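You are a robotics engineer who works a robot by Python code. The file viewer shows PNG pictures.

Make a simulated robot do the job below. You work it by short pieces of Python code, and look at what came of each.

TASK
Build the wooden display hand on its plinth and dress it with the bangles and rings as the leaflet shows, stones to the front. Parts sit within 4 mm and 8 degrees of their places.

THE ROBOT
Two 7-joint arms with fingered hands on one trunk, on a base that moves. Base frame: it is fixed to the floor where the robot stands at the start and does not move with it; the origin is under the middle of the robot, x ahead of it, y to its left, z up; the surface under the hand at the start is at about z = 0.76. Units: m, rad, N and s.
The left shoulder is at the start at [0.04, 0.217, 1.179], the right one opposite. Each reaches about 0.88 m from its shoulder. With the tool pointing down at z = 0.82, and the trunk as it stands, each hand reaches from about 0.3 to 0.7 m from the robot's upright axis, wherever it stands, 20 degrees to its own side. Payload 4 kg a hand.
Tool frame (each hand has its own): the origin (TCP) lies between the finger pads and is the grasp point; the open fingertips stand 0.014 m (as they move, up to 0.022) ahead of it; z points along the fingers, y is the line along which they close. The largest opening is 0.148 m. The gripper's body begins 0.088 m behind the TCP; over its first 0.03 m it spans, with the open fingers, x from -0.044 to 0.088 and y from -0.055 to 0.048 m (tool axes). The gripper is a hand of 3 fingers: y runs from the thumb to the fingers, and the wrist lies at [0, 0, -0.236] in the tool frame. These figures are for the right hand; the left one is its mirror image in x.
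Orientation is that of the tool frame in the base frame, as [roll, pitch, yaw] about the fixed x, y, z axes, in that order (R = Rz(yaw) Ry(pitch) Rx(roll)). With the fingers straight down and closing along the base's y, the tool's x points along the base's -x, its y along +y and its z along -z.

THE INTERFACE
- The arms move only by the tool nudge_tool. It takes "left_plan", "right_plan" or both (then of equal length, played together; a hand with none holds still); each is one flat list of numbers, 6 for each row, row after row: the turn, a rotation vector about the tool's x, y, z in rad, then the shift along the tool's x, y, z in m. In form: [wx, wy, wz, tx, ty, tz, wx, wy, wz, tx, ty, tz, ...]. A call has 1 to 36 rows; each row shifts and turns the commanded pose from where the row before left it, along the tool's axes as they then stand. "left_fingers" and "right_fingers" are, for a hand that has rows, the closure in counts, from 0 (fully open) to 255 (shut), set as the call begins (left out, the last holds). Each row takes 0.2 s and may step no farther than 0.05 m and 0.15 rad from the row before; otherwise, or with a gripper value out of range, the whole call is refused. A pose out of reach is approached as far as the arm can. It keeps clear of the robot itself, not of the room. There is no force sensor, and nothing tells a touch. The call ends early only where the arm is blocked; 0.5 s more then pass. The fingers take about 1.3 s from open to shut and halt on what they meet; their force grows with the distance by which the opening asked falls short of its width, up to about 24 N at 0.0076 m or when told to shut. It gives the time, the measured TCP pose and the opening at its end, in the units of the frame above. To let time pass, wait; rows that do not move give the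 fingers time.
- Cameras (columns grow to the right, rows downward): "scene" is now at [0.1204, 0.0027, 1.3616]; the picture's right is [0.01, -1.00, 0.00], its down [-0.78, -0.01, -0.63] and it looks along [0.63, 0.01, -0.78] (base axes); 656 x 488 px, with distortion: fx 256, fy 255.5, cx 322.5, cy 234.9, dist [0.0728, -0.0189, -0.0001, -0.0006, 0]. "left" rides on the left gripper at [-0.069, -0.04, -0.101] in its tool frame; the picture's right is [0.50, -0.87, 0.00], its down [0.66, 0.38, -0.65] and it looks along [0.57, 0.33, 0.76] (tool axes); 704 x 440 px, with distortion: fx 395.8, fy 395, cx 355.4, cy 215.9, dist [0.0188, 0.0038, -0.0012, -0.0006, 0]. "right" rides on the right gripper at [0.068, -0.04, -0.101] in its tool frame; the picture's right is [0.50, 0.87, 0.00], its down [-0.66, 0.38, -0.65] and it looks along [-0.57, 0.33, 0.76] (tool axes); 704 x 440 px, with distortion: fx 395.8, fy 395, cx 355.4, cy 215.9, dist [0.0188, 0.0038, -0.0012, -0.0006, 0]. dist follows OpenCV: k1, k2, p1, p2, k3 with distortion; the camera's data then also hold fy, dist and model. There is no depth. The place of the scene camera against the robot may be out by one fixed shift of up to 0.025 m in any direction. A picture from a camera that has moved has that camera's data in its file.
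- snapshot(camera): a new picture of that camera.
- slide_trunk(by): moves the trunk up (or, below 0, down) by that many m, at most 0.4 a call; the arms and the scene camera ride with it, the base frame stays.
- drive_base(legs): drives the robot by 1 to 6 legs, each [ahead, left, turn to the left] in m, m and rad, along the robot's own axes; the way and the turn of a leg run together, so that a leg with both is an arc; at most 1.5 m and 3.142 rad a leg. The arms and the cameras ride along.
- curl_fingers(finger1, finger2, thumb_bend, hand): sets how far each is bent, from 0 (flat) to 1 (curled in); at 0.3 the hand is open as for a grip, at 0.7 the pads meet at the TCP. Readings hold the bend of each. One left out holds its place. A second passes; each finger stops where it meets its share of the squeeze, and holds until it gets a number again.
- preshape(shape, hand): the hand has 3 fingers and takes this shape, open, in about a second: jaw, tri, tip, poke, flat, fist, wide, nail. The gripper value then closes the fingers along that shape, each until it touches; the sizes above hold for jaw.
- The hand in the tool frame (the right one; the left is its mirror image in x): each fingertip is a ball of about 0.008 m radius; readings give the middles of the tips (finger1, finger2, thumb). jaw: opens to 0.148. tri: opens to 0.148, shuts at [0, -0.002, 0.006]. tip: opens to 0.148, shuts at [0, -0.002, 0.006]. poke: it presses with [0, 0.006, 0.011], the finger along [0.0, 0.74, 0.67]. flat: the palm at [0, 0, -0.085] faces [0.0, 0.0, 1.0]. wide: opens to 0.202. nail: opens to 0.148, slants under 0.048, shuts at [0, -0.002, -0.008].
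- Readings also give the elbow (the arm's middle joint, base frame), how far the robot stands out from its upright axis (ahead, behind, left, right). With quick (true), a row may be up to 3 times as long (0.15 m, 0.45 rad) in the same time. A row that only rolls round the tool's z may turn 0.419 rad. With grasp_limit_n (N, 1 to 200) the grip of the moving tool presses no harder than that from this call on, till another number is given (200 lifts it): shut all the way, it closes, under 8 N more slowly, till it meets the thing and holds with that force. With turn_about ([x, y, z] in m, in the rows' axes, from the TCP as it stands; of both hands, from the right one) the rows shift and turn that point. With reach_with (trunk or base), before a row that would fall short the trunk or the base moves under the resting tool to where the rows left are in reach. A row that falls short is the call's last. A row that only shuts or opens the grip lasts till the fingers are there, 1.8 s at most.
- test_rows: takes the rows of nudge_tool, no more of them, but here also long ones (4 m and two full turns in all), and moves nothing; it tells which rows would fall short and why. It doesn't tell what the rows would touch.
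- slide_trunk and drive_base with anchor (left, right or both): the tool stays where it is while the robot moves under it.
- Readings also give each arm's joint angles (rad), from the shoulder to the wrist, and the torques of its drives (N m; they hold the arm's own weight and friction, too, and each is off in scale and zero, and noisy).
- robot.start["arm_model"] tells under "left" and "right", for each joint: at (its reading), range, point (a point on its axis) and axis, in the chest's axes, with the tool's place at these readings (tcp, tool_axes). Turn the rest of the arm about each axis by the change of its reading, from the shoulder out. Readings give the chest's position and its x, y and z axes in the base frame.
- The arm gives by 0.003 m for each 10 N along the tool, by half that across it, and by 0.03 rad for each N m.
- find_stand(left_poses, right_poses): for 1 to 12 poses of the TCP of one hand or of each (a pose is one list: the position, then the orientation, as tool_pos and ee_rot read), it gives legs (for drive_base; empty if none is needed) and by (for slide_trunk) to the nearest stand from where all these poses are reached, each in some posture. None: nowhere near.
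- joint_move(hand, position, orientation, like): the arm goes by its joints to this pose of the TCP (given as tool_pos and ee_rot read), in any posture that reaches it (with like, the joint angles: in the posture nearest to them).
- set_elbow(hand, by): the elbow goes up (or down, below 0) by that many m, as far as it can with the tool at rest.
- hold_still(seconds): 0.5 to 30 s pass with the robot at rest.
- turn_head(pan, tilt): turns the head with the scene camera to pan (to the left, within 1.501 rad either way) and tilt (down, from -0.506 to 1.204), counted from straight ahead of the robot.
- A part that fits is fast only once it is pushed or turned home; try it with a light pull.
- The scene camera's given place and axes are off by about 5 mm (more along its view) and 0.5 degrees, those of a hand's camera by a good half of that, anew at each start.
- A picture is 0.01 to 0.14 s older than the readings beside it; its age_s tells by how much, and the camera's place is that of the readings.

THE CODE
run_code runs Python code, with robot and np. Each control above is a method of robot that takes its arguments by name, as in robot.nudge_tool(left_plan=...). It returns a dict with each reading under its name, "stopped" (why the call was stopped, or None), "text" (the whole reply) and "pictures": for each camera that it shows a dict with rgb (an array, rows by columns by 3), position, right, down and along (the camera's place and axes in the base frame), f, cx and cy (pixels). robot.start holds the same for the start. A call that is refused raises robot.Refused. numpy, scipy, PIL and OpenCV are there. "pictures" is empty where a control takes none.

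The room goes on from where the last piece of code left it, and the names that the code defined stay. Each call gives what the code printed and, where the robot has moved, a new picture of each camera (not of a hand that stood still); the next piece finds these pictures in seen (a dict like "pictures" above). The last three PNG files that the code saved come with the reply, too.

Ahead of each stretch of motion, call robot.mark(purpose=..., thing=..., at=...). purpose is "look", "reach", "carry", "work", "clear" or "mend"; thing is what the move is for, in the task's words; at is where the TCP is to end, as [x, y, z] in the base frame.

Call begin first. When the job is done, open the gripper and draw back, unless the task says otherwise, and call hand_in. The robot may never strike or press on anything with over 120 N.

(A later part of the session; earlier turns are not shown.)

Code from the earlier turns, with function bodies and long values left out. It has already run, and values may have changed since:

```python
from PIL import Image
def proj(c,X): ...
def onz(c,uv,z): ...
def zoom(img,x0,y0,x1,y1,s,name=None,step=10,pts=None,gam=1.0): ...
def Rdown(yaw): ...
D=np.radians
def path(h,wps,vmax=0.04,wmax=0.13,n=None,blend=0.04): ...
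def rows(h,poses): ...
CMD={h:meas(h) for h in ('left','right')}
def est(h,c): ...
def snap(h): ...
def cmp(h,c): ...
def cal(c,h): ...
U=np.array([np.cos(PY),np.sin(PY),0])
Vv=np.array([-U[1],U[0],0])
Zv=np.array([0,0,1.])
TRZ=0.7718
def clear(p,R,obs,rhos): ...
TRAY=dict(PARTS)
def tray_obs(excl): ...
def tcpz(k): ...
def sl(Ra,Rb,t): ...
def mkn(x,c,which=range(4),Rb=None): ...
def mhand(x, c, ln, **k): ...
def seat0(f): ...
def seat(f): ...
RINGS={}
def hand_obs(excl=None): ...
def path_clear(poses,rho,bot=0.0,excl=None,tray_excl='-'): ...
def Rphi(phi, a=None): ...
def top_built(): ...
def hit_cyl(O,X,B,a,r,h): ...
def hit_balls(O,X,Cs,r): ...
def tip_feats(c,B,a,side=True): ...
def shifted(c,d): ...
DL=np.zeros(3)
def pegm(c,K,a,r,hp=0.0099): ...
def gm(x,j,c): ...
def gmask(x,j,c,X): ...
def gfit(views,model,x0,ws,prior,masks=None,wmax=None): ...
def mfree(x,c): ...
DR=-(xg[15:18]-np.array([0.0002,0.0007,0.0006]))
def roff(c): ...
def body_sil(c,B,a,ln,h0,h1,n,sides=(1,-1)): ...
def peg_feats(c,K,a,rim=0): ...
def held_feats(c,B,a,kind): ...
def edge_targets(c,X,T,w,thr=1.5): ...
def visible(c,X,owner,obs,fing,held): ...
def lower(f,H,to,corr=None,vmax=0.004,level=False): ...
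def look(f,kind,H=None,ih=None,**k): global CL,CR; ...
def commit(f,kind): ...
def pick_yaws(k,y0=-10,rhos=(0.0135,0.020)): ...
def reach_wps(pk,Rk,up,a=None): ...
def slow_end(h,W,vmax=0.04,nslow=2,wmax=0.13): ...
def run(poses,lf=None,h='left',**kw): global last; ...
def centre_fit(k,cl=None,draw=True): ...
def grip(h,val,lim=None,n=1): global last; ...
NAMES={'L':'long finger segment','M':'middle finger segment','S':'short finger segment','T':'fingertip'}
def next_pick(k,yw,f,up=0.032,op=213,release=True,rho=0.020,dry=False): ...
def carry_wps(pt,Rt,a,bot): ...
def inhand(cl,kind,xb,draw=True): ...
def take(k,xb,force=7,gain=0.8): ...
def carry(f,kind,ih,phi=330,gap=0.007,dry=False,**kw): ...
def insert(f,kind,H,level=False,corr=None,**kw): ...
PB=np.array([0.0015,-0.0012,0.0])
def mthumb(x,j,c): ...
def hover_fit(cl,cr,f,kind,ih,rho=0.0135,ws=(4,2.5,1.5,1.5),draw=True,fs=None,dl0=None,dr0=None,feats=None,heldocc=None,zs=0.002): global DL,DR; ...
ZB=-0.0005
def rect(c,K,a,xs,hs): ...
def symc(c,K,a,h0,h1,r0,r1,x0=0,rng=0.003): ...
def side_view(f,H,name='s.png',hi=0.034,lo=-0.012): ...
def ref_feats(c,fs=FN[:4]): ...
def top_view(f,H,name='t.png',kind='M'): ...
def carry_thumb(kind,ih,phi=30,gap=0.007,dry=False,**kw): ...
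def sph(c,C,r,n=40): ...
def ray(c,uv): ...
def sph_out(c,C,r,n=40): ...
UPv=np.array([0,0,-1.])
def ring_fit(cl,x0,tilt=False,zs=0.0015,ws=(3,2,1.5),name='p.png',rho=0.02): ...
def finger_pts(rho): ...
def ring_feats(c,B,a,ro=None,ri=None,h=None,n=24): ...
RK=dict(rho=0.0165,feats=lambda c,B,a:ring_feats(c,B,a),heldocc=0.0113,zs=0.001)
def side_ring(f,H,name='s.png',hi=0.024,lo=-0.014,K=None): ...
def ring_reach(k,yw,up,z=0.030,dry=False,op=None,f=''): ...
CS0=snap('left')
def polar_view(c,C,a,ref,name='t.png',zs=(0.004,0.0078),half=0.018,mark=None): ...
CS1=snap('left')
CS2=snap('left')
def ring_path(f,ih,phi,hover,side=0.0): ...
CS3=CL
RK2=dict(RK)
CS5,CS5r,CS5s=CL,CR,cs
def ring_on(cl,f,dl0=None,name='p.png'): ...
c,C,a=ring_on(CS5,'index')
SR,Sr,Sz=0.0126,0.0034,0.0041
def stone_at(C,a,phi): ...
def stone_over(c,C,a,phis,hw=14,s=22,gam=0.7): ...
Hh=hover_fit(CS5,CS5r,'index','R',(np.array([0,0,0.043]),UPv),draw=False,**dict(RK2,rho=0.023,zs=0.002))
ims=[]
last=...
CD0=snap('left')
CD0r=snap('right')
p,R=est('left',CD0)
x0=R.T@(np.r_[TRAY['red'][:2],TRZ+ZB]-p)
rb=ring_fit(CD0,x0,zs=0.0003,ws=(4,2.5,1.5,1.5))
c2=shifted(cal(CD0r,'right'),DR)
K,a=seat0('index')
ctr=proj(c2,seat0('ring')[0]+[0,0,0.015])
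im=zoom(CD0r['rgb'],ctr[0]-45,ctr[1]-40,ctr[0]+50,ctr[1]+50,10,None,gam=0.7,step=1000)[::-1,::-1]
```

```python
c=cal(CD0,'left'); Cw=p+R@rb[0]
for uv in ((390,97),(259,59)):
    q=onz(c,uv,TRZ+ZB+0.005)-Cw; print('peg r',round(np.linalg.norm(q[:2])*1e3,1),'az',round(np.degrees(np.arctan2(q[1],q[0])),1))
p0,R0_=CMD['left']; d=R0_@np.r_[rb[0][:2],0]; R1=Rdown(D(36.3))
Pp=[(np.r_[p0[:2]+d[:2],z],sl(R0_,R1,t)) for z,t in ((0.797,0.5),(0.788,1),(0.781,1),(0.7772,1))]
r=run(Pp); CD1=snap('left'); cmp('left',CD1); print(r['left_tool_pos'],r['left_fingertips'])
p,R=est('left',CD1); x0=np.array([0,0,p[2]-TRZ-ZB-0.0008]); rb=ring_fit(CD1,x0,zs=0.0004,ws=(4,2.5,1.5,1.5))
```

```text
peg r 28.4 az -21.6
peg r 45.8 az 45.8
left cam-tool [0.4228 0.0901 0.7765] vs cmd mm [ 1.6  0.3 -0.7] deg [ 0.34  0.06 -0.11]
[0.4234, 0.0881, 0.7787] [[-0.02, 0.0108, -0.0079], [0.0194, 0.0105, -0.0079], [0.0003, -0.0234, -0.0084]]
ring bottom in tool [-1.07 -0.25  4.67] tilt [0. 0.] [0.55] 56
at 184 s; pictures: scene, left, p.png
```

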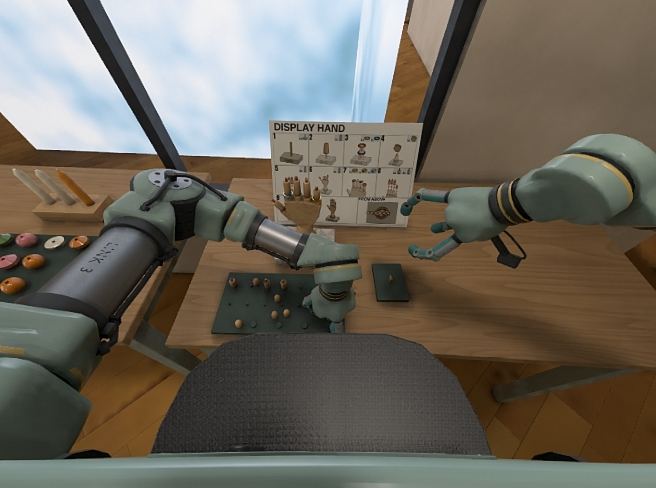

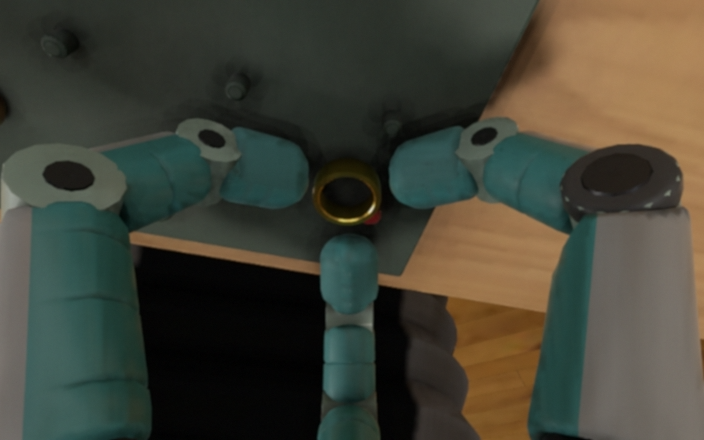

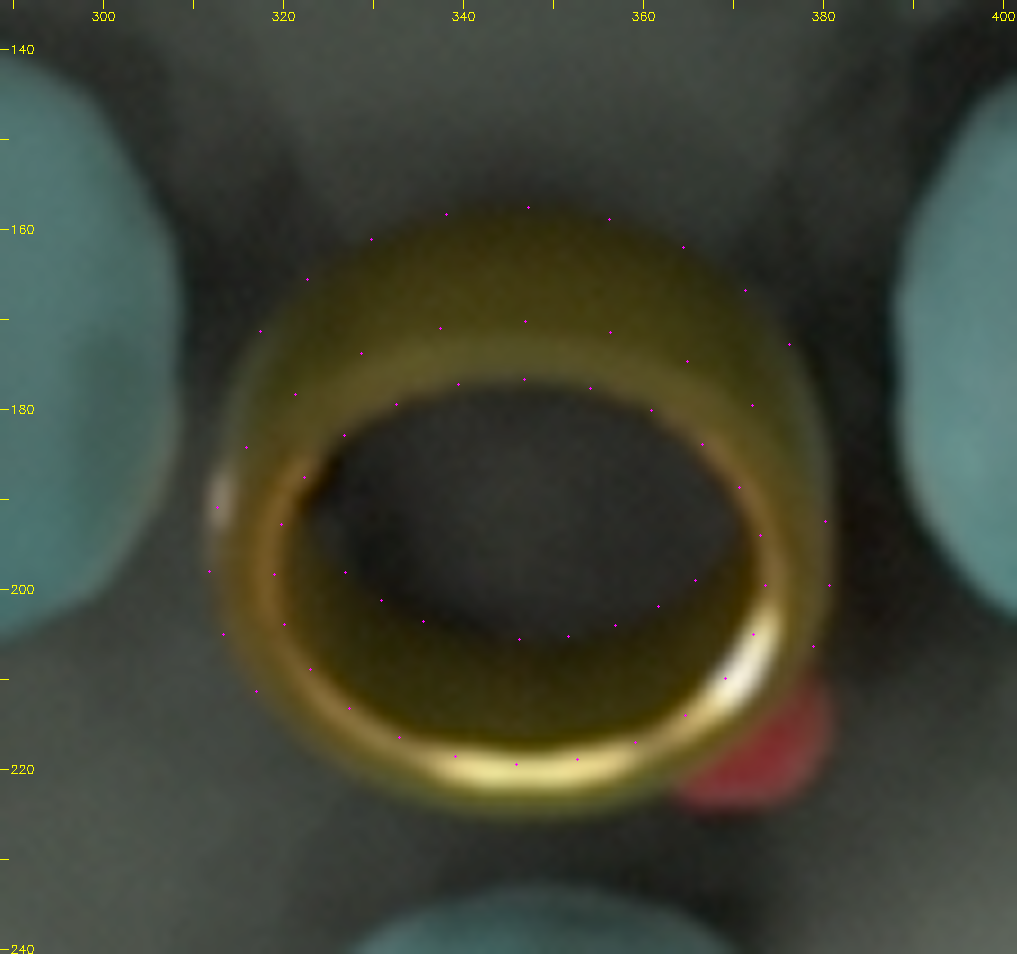

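```python
p0,R0_=CMD['left']
run([(np.r_[p0[:2]+(R0_@[-0.0005,0.0002,0])[:2],0.7722],R0_)]); print(last['left_tool_pos'],last['left_fingertips'])
r=grip('left',255,5); CD2=snap('left'); cmp('left',CD2); print(r['left_tool_pos'])
rb=ring_fit(CD2,np.array([0,0,0.0008]),zs=0.0004,tilt=True)
def stone_in_hand(cc,rb,offs,name='a.png'):
    p,R=est('left',cc); far=np.degrees(np.arctan2(R[1,1],R[0,1]))-90+150+10.43
    Image.fromarray(stone_over(cal(cc,'left'),p+R@rb[0],R@rb[1],[far+x_ for x_ in offs],hw=16,s=20)).save(name); print('far finger phi',far%360)
stone_in_hand(CD2,rb,(35,40,45))
```

```text
[0.4236, 0.0906, 0.7737] [[-0.02, 0.0108, -0.0079], [0.0194, 0.0105, -0.0079], [0.0003, -0.0234, -0.0084]]
w 0.0194 [[-0.015, 0.0088, -0.0081], [0.0158, 0.0083, -0.0076], [-0.0004, -0.0178, -0.0076]] t 185.9
left cam-tool [0.4227 0.0894 0.7729] vs cmd mm [ 1.2 -0.9  0.7] deg [ 0.37  0.01 -0.08]
[0.4236, 0.0906, 0.7736]
ring bottom in tool [ 0.22 -0.27  0.91] tilt [0.7 0.7] [0.36] 46
far finger phi 196.651109688641
at 186 s; pictures: scene, left, p.png, a.png
```

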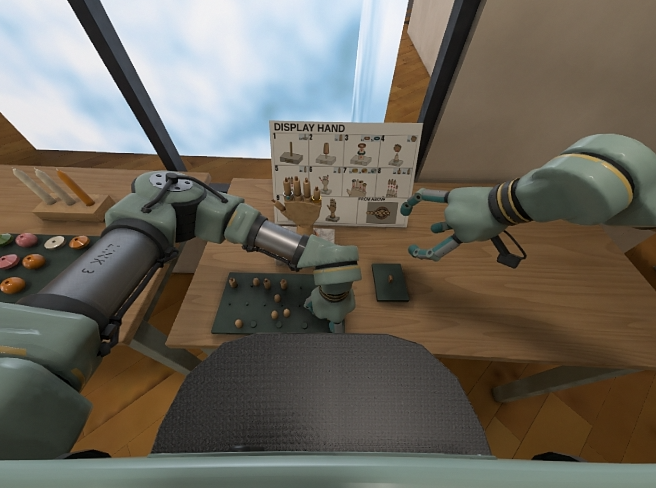

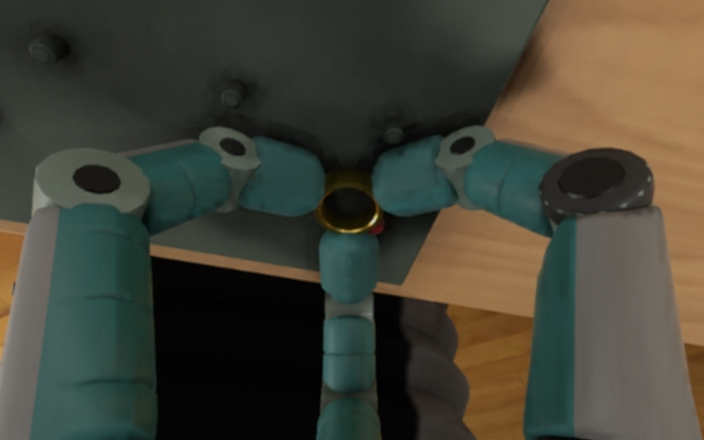

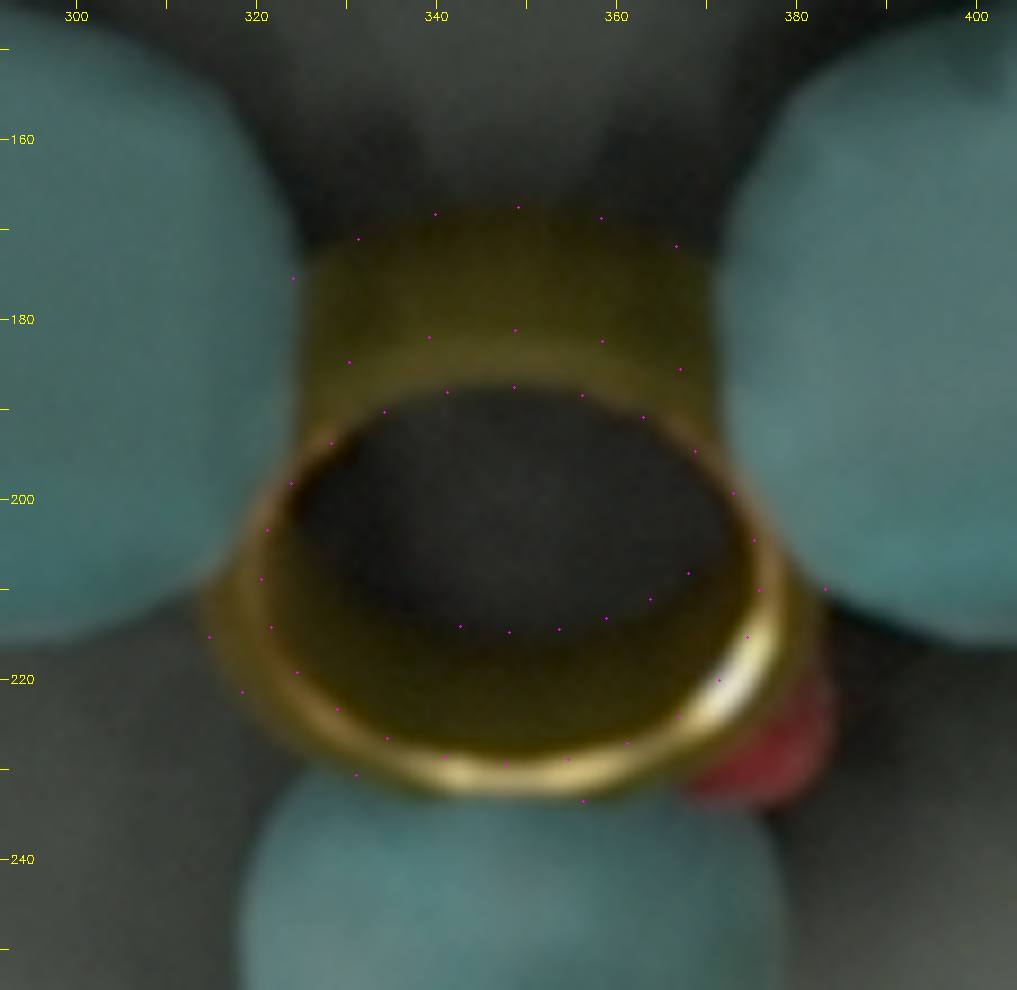

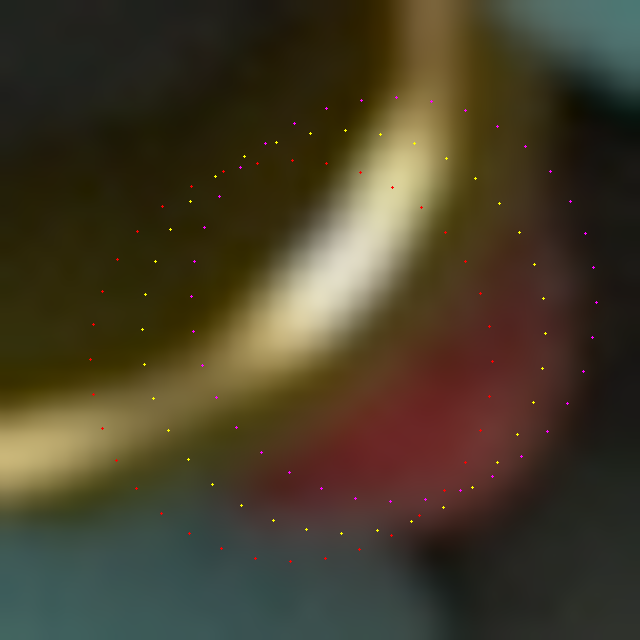

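```python
ih=(np.array([0.0002,-0.0002,0.0010]),UPv.copy()); TRAY.pop('red')
Pp,pt,Rt=ring_path('ring',ih,318.5,0.0075,-0.0005); cl_=path_clear(Pp[2:],0.0168,0,'ring',tray_excl='x'); print(cl_,len(Pp))
K,a=seat('ring'); print([ (z,round(float(clear(K+a*z*1e-3-Rt@ih[0],Rt,hand_obs('ring'),(0.017,0.0205))[0])*1e3,1)) for z in (10,5,0,-3,-6,-10)])
t=robot.test_rows(left_plan=rows('left',Pp))['text']; print(t)
if 'every row' in t and min(c_[0] for c_ in cl_)>1:
    robot.mark(purpose='carry',thing='gold ring with the red stone onto the ring finger',at=(K-a*0.006).tolist())
    run(Pp); print(last['left_width'],last['left_fingertips'])
    CL=snap('left'); rb=ring_fit(CL,ih[0],zs=0.003,tilt=True,ws=(5,3,2,1.5),name=None)
    H=look('ring','R',ih=rb,**RK); side_ring('ring',H); stone_in_hand(CL,H['ih'],(35,40,45))
```

```text
[(5, 'middle'), (70, 'Speg'), (1000, ''), (85, 'observer')] 18
[(10, 4.8), (5, 3.3), (0, 0.4), (-3, -0.5), (-6, -0.5), (-10, -0.5)]
every row is in reach
left fingertips at the last pose, as now bent (base frame): [[0.653, 0.127, 1.036], [0.625, 0.138, 1.036], [0.629, 0.108, 1.036]]
0.0189 [[-0.0147, 0.0086, -0.0093], [0.0144, 0.0075, -0.0095], [-0.0007, -0.0177, -0.0095]]
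ring bottom in tool [-0.38 -0.52 -0.22] tilt [-0.  -0.9] [0.45] 46
left cam-tool [0.6353 0.1256 1.0269] vs cmd mm [1.1 0.7 0.1] deg [ 0.2  -0.08  0.04]
ring bottom-seat u,v,axial mm [ 0.32 -1.17  8.26] tilt [-0.2 -1. ] | dl [-0.7  0.9  0.5] dr [-0.9  1.2  1.9] in hand [-0.7 -0.7 -0.6] res [(67, 0.42), (40, 0.37), (55, 0.34), (5, 0.43)] offs [-0.2 -0.2  0.2 -0.1 -0.4  1.2  0.3 -0.1  0.   0. ]
side right dir [ 0.88 -0.48] fit -0.05
far finger phi 138.54223021489634
at 190 s; pictures: scene, left, h.png, s.png, a.png
```

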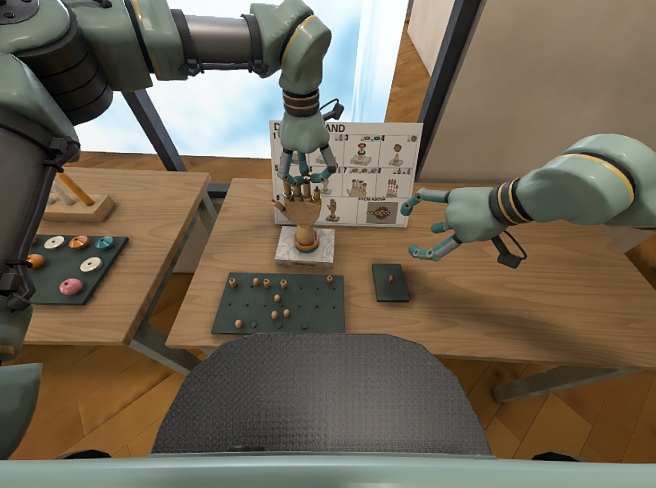

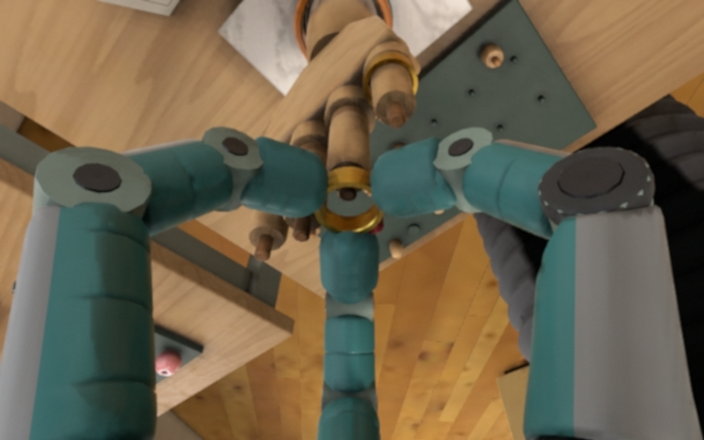

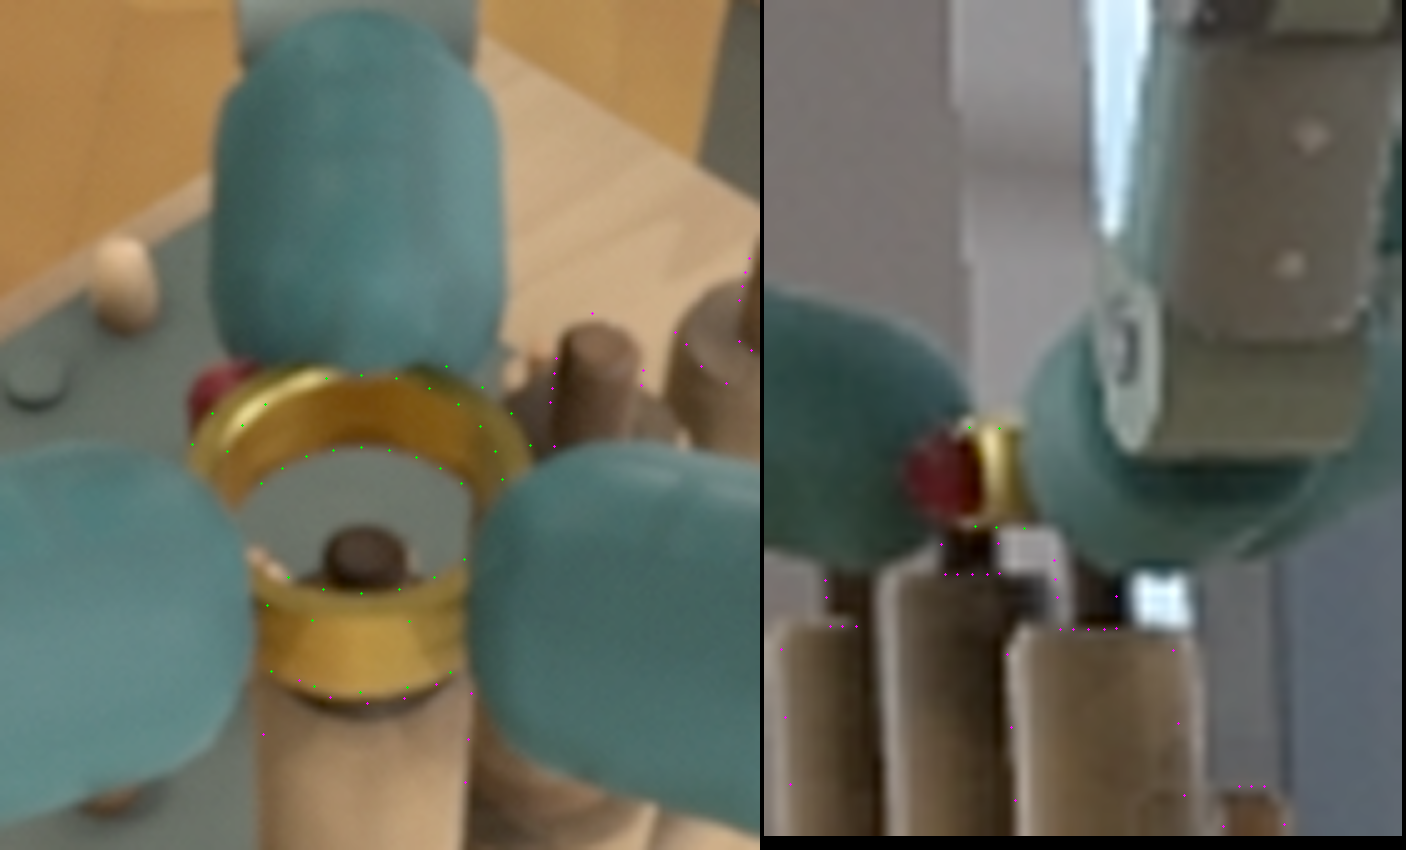

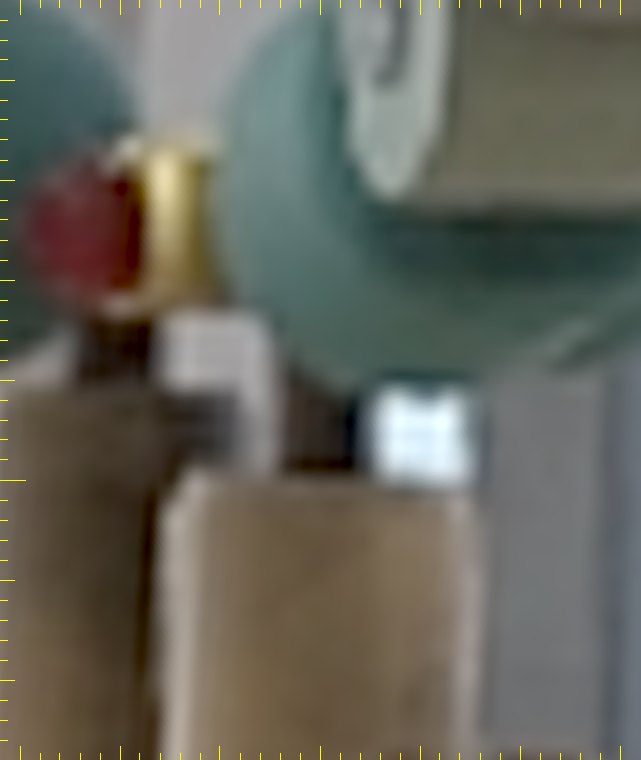

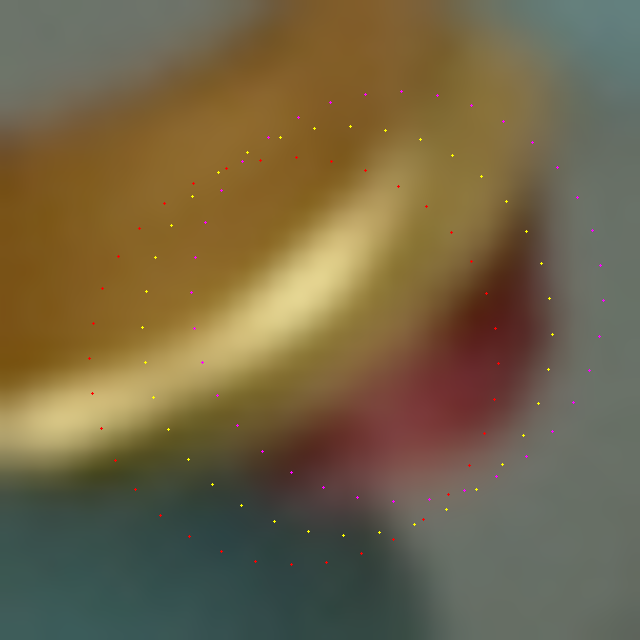

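```python
lower('ring',H,-0.0065,corr=(-0.3,0.0)); print(last['left_width'],last['left_fingertips'])
H=look('ring','R',H,**RK); side_ring('ring',H,hi=0.018,lo=-0.018); stone_in_hand(CL,H['ih'],(35,40,45))
```

```text
0.0186 [[-0.015, 0.0087, -0.008], [0.0153, 0.0081, -0.009], [-0.0007, -0.0177, -0.0095]]
left cam-tool [0.6361 0.1261 1.012 ] vs cmd mm [ 1.6  1.3 -0.1] deg [ 0.34 -0.08  0.02]
ring bottom-seat u,v,axial mm [ 0.37 -1.12 -5.35] tilt [-0.1 -0.5] | dl [-1.2 -0.5  1.9] dr [-0.8  1.2  2.3] in hand [-1.  -1.  -0.6] res [(90, 0.45), (25, 0.24), (38, 0.31), (4, 0.4)] offs [-0.4  0.1 -0.1 -0.2  0.3 -0.   0.1  0.2  0.   0. ]
side right dir [ 0.88 -0.48] fit 1.08
far finger phi 138.52663516688028
at 191 s; pictures: scene, left, h.png, s.png, a.png
```

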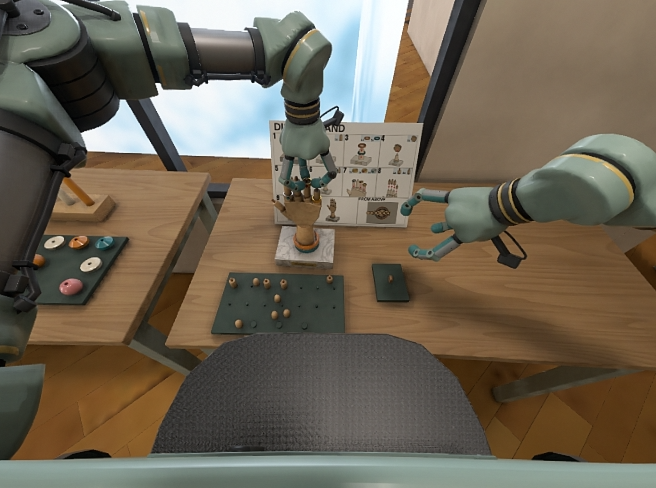

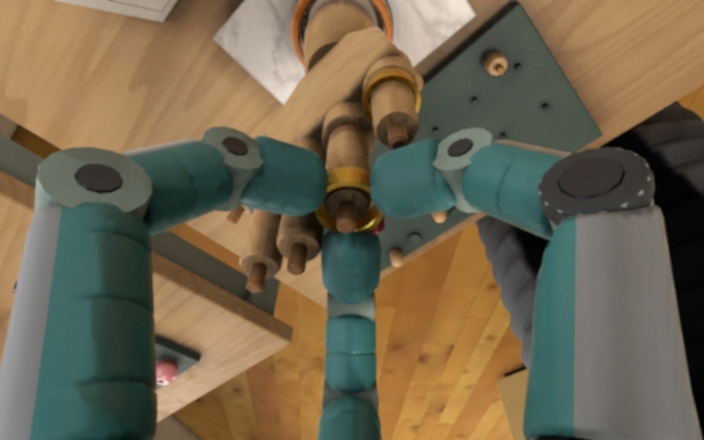

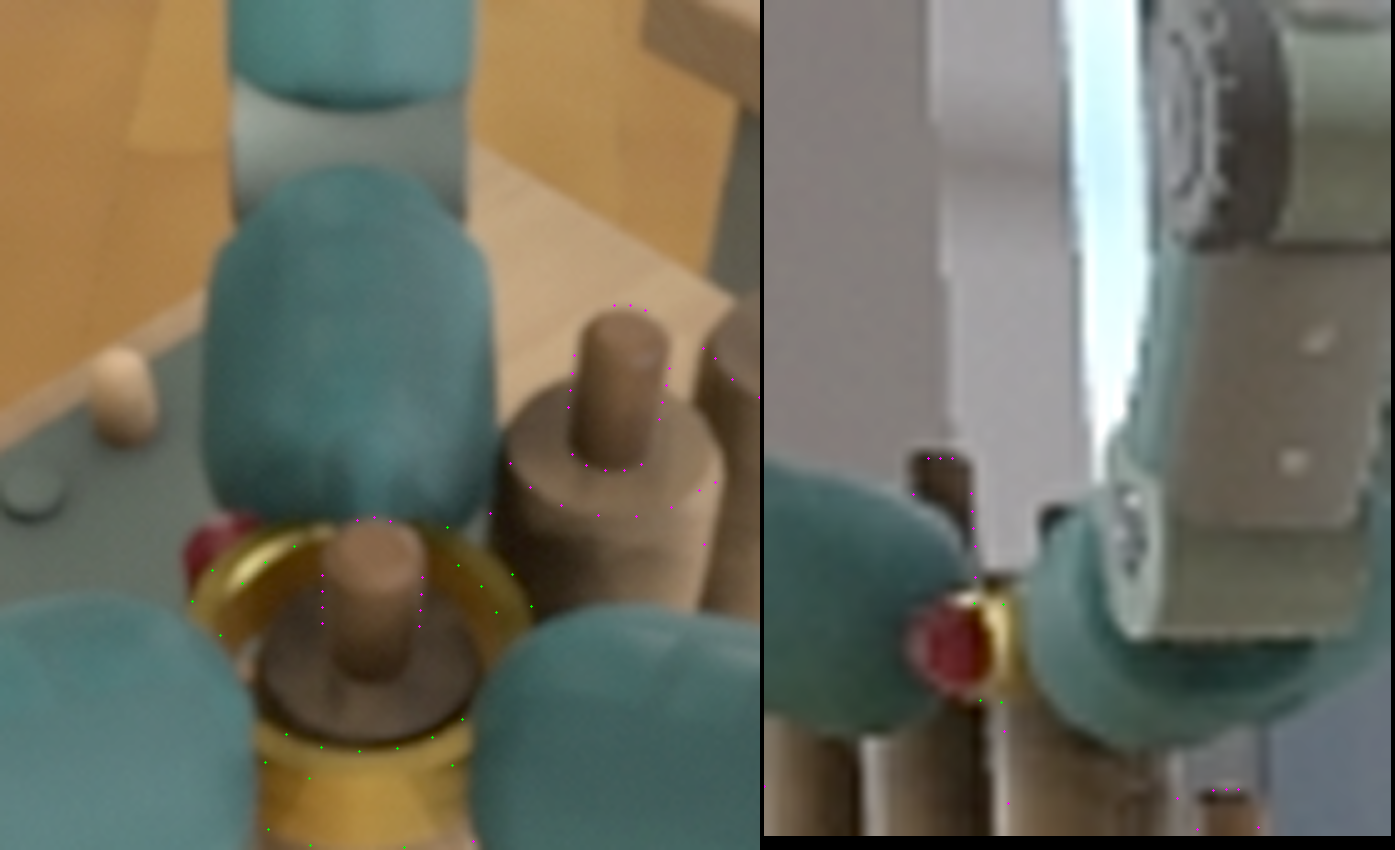

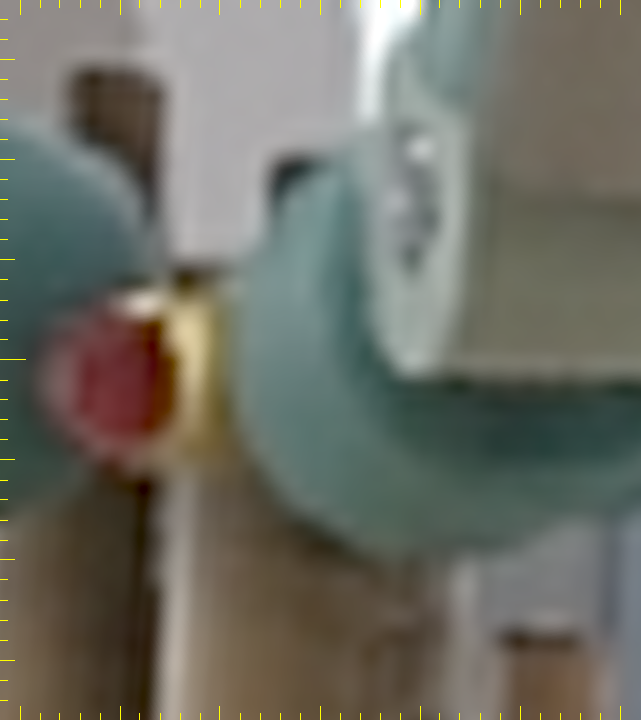

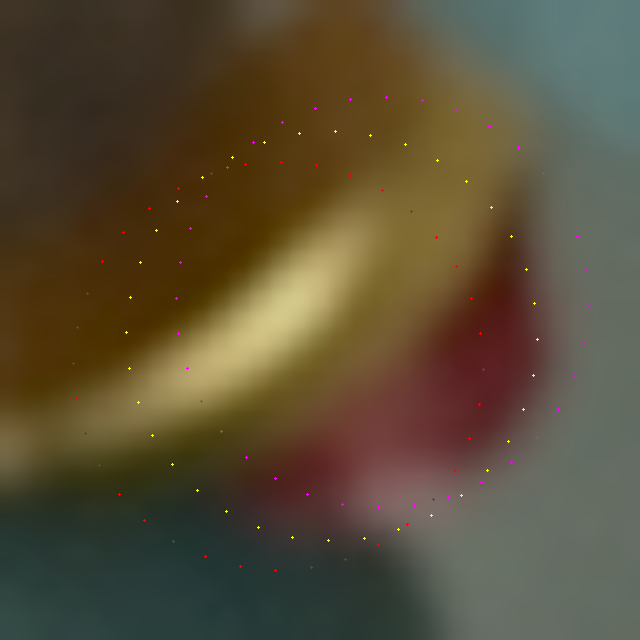

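```python
p0,R0_=CMD['left']; a=seat('ring')[1]
run([(p0-a*0.0027+0.0003*Vv,R0_)])
robot.mark(purpose='clear',thing='red-stone ring on the ring finger',at=(p0+[0,0,0.04]).tolist())
grip('left',203); CL=snap('left'); CR=snap('right'); cs=robot.snapshot(camera='scene')['pictures']['scene']; CD5,CD5r,CD5s=CL,CR,cs
side_ring('ring',H,hi=0.024,lo=-0.01,K=seat0('ring')[0])
c,C,a=ring_on(CD5,'ring')
c2=shifted(cal(CD5r,'right'),H['dr'])
ims=[stone_over(c,C,a,(175,180,185)),stone_over(c2,C,a,(170,180,190))[::-1,::-1]]; Image.fromarray(np.hstack([i[:616] for i in ims])).save('a.png')
```

```text
w 0.0295 [[-0.0199, 0.0104, -0.008], [0.0203, 0.0114, -0.0083], [0.0, -0.0232, -0.0094]] t 193.4
side right dir [ 0.88 -0.48] fit 1.08
ring rel seat [-0.39 -0.44  0.04] [0.41] 42
at 193 s; pictures: scene, left, s.png, p.png, a.png
```

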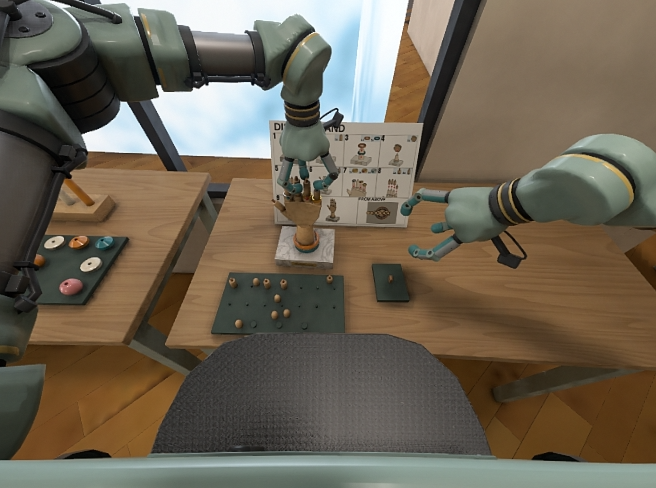

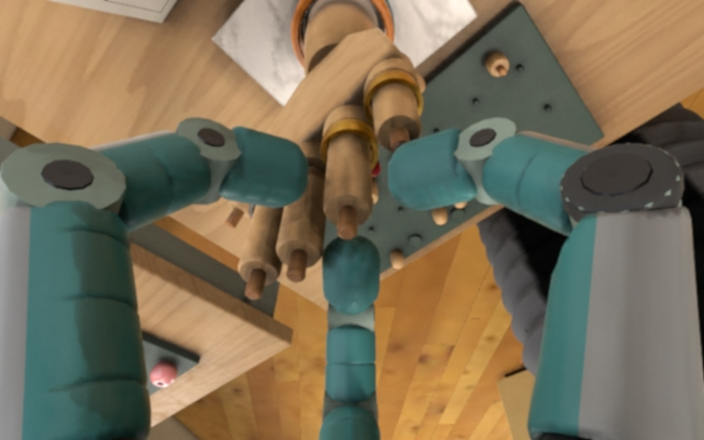

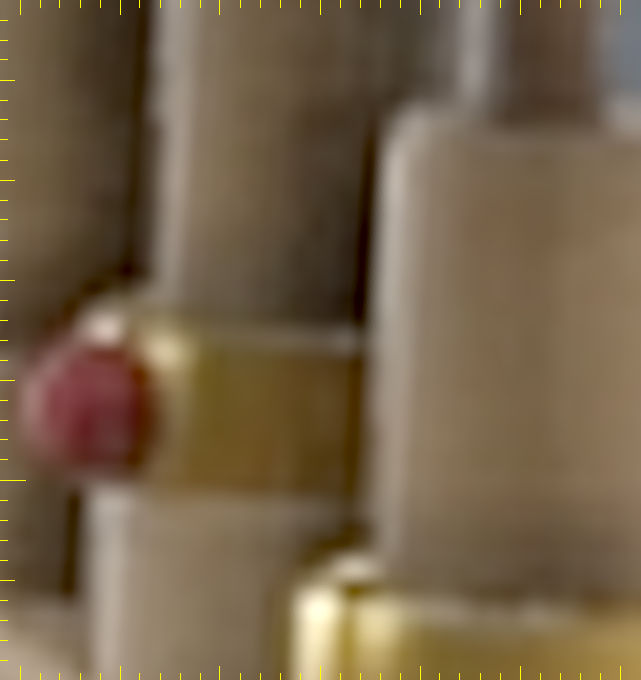

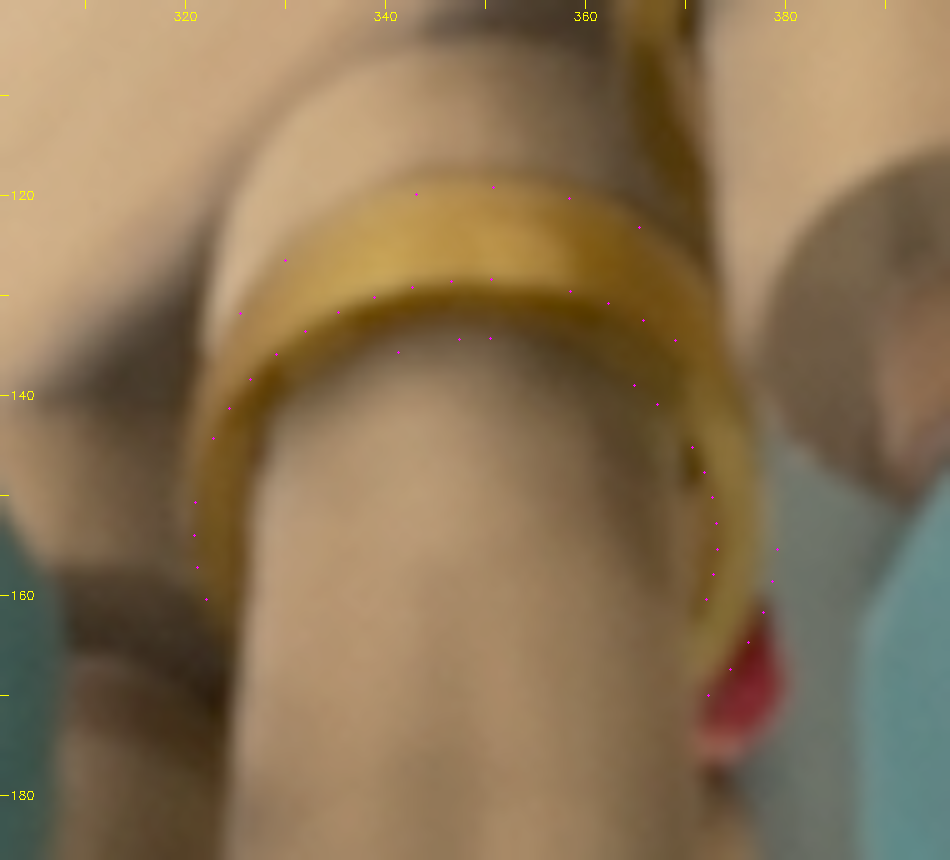

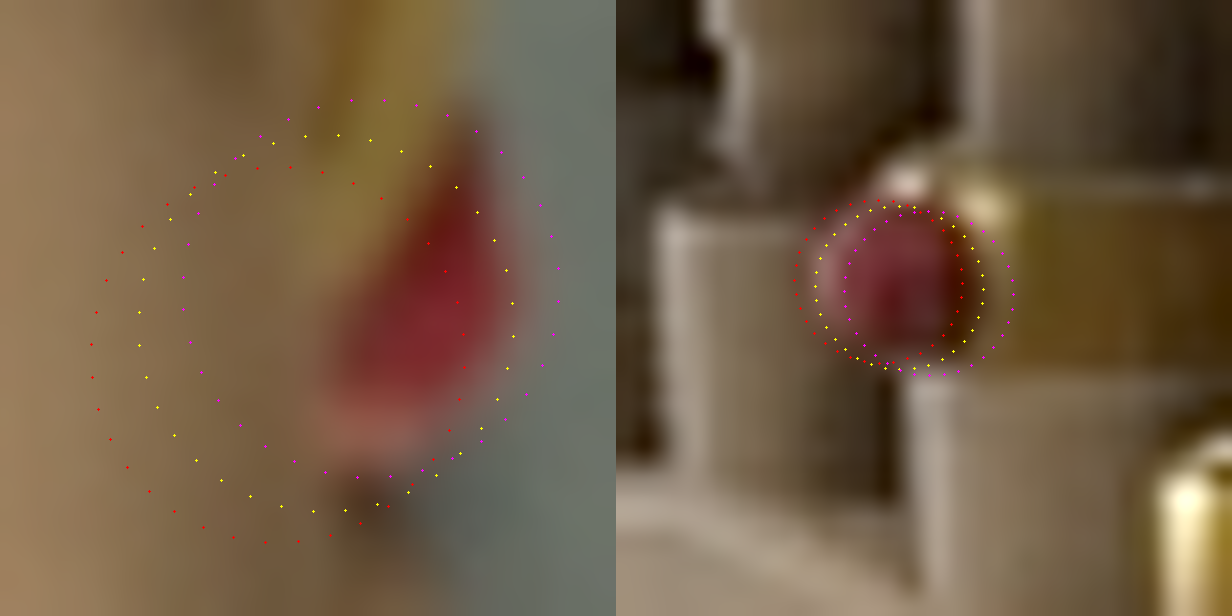

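```python
RINGS['ring']=True
p0,R0_=CMD['left']; print(p0,top_built())
v0=p0+[0,0,0.05]; v1=v0-0.03*U+[0,0,0.012]
PA=path('left',[(v0,R0_,0.012),(v1,R0_)]); print(path_clear([CMD['left']]+PA,0.023),len(PA))
SHAPE='jaw'
print(clear(v1,R0_,hand_obs(),(0.02,0.04,0.06,0.082)))
print('S',pick_yaws('S',0))
sv=CMD['left']; CMD['left']=PA[-1]
pk=np.r_[TRAY['S'][:2],tcpz('S')]+PB; Rk=Rdown(D(10))
m=np.r_[v1[:2]+(pk-v1)[:2]*0.95,v1[2]-0.02]
PBp=slow_end('left',[(m,sl(R0_,Rk,0.5),0.07),(pk+[0,0,0.06],Rk,0.03),(pk+[0,0,0.015],Rk,0.002),(pk,Rk)]); CMD['left']=sv
ob=hand_obs()+tray_obs('S')
for i,(p_,R_) in enumerate(PBp):
    rho=max(0.02,0.082-0.009*i); print(i,np.round(p_,3),round(rho,3),np.round(clear(p_,R_,ob,(rho,))[0]*1e3,1))
print(path_clear([PA[-1]]+PBp,0.02,tray_excl='S')); print(robot.test_rows(left_plan=rows('left',PA+PBp))['text'])
```

```text
[0.6346 0.1251 1.0094] 1.033750383638791
[(2, 'little peg'), (82, 'ring peg'), (1000, ''), (143, 'observer')] 5
(np.float64(0.023120809806961715), 'middle peg')
S [(-60, np.float64(8.9)), (-50, np.float64(4.6)), (-40, np.float64(2.3)), (-30, np.float64(2.5)), (-20, np.float64(3.8)), (-10, np.float64(6.5)), (0, np.float64(9.6)), (10, np.float64(14.1)), (20, np.float64(19.1)), (30, np.float64(24.7)), (40, np.float64(20.3)), (50, np.float64(14.4)), (60, np.float64(8.9))]
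0 [0.594 0.124 1.069] 0.082 37.5
1 [0.571 0.11  1.063] 0.073 17.3
2 [0.547 0.096 1.052] 0.064 16.9
3 [0.532 0.088 1.03 ] 0.055 33.8
4 [0.525 0.083 0.997] 0.046 42.2
5 [0.523 0.082 0.958] 0.037 39.9
6 [0.523 0.082 0.921] 0.028 41.4
7 [0.522 0.081 0.884] 0.02 46.9
8 [0.521 0.081 0.846] 0.02 42.7
9 [0.521 0.081 0.82 ] 0.02 25.0
10 [0.521 0.081 0.807] 0.02 19.0
11 [0.521 0.081 0.797] 0.02 14.6
12 [0.521 0.081 0.792] 0.02 12.4
[(12, 'plinth'), (20, 'palm'), (1000, ''), (68, 'observer')]
every row is in reach
left fingertips at the last pose, as now bent (base frame): [[0.541, 0.095, 0.801], [0.502, 0.088, 0.801], [0.527, 0.058, 0.802]]
at 193 s; pictures: scene
```

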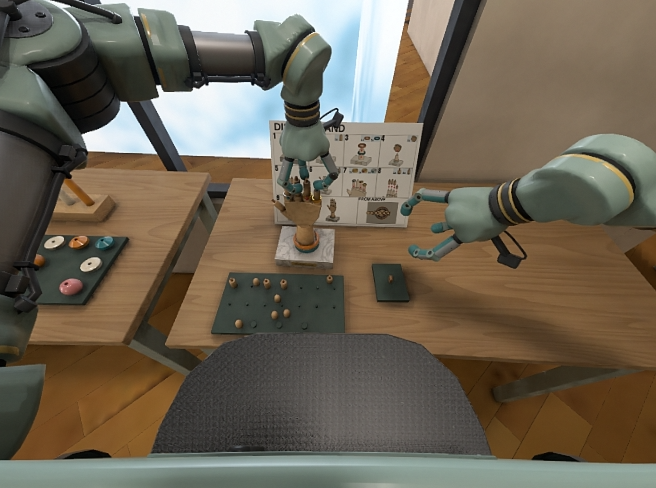

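```python
run(PA)
r=robot.preshape(shape='jaw',hand='left'); last=r
Rk=Rdown(D(0)); PBp=slow_end('left',[(m,sl(R0_,Rk,0.5),0.07),(pk+[0,0,0.06],Rk,0.03),(pk+[0,0,0.015],Rk,0.002),(pk,Rk)])
cl_=path_clear([CMD['left']]+PBp,0.02,tray_excl='S'); print(cl_)
if min(c_[0] for c_ in cl_)>3:
    robot.mark(purpose='reach',thing=NAMES['S']+' for the little finger',at=pk.tolist())
    run(PBp,lf=213); xb=centre_fit('S')
```

```text
[(8, 'plinth'), (34, 'palm'), (1000, ''), (68, 'observer')]
left cam-tool [0.5229 0.0821 0.7913] vs cmd mm [ 1.7  1.1 -0.5] deg [ 0.17  0.08 -0.03]
S bottom in tool mm [ 0.24 -0.72 16.46] expected [ 3.1  0.1 19. ] [0.68]
at 199 s; pictures: scene, left, p.png
```

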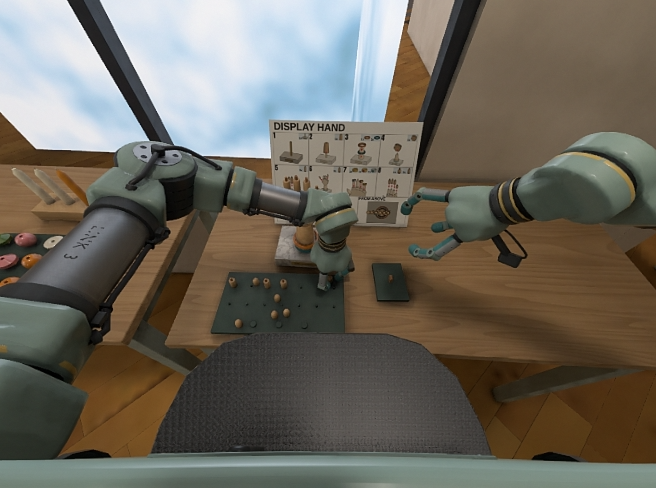

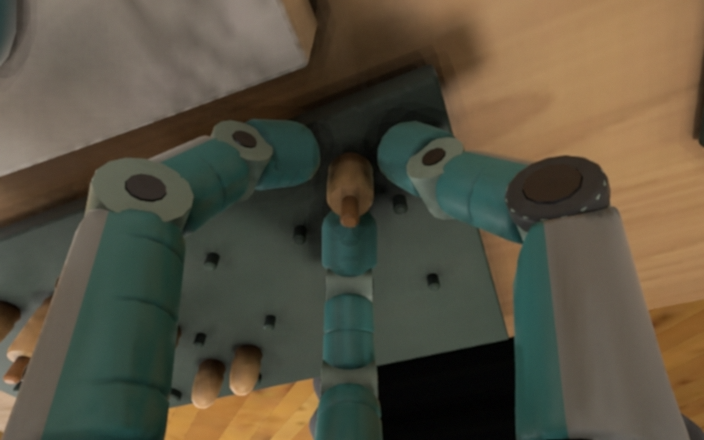

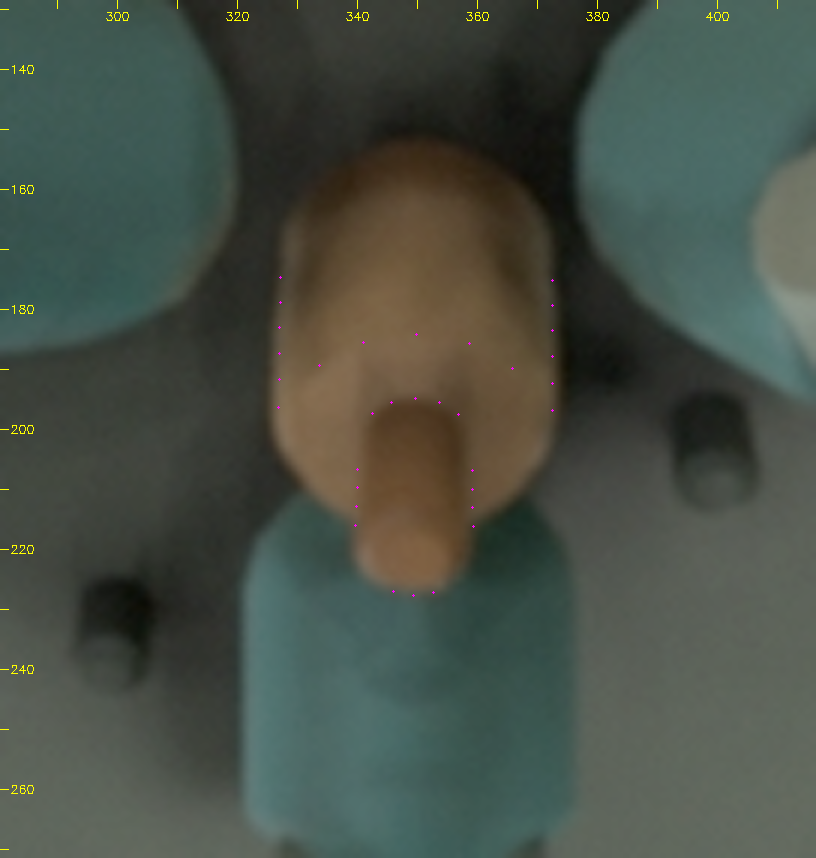

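```python
xb=np.array([0.0013,-0.0001,0.0180]); ih=take('S',xb)
K,a=seat('little'); Rt=Rphi(331,a); print([ (z,round(float(clear(K+a*z*1e-3-Rt@ih[0],Rt,hand_obs('little'),(0.0135,0.02))[0])*1e3,1)) for z in (30,20,10,0)])
if np.abs(ih[1][:2]).max()<0.08:
    H=carry('little','S',ih,phi=331)
    if H: side_view('little',H); top_view('little',H,kind='S')
```

```text
w 0.0126 [[-0.0122, 0.007, 0.005], [0.0122, 0.0059, 0.0053], [0.0006, -0.0128, 0.0063]] t 200.8
in hand bottom [-0.06  0.88 18.13] tilt [-1.2 -1.7] [0.24]
[(30, 10.0), (20, 6.0), (10, 3.0), (0, 3.0)]
clear [(4, 'ring'), (33, 'palm'), (7, 'ring'), (68, 'observer')] 14
left cam-tool [0.6336 0.1034 1.0307] vs cmd mm [ 3.   0.1 -0.9] deg [ 0.17 -0.04  0.12]
little bottom-seat u,v,axial mm [ 0.69  0.04 16.32] tilt [-1.9 -0.9] | dl [-2.2 -0.6  2.9] dr [0.3 0.9 2. ] in hand [-0.1  1.4 19.2] res [(63, 0.26), (32, 0.45), (37, 0.32), (27, 0.39)] offs [-0.4  0.4 -0.4  0.   0.4 -0.   0.3 -0.3  0.   0. ]
side mm: peg 1.3 seat 1.25 held 1.41 -> offset 0.11 / 0.16 fit said 0.58 dir [ 0.86 -0.5 ]
top view: right dir [0.5  0.87] fit lateral 0.38 fit away -0.58 (16.7 px per mm)
at 204 s; pictures: scene, left, h.png, s.png, t.png
```

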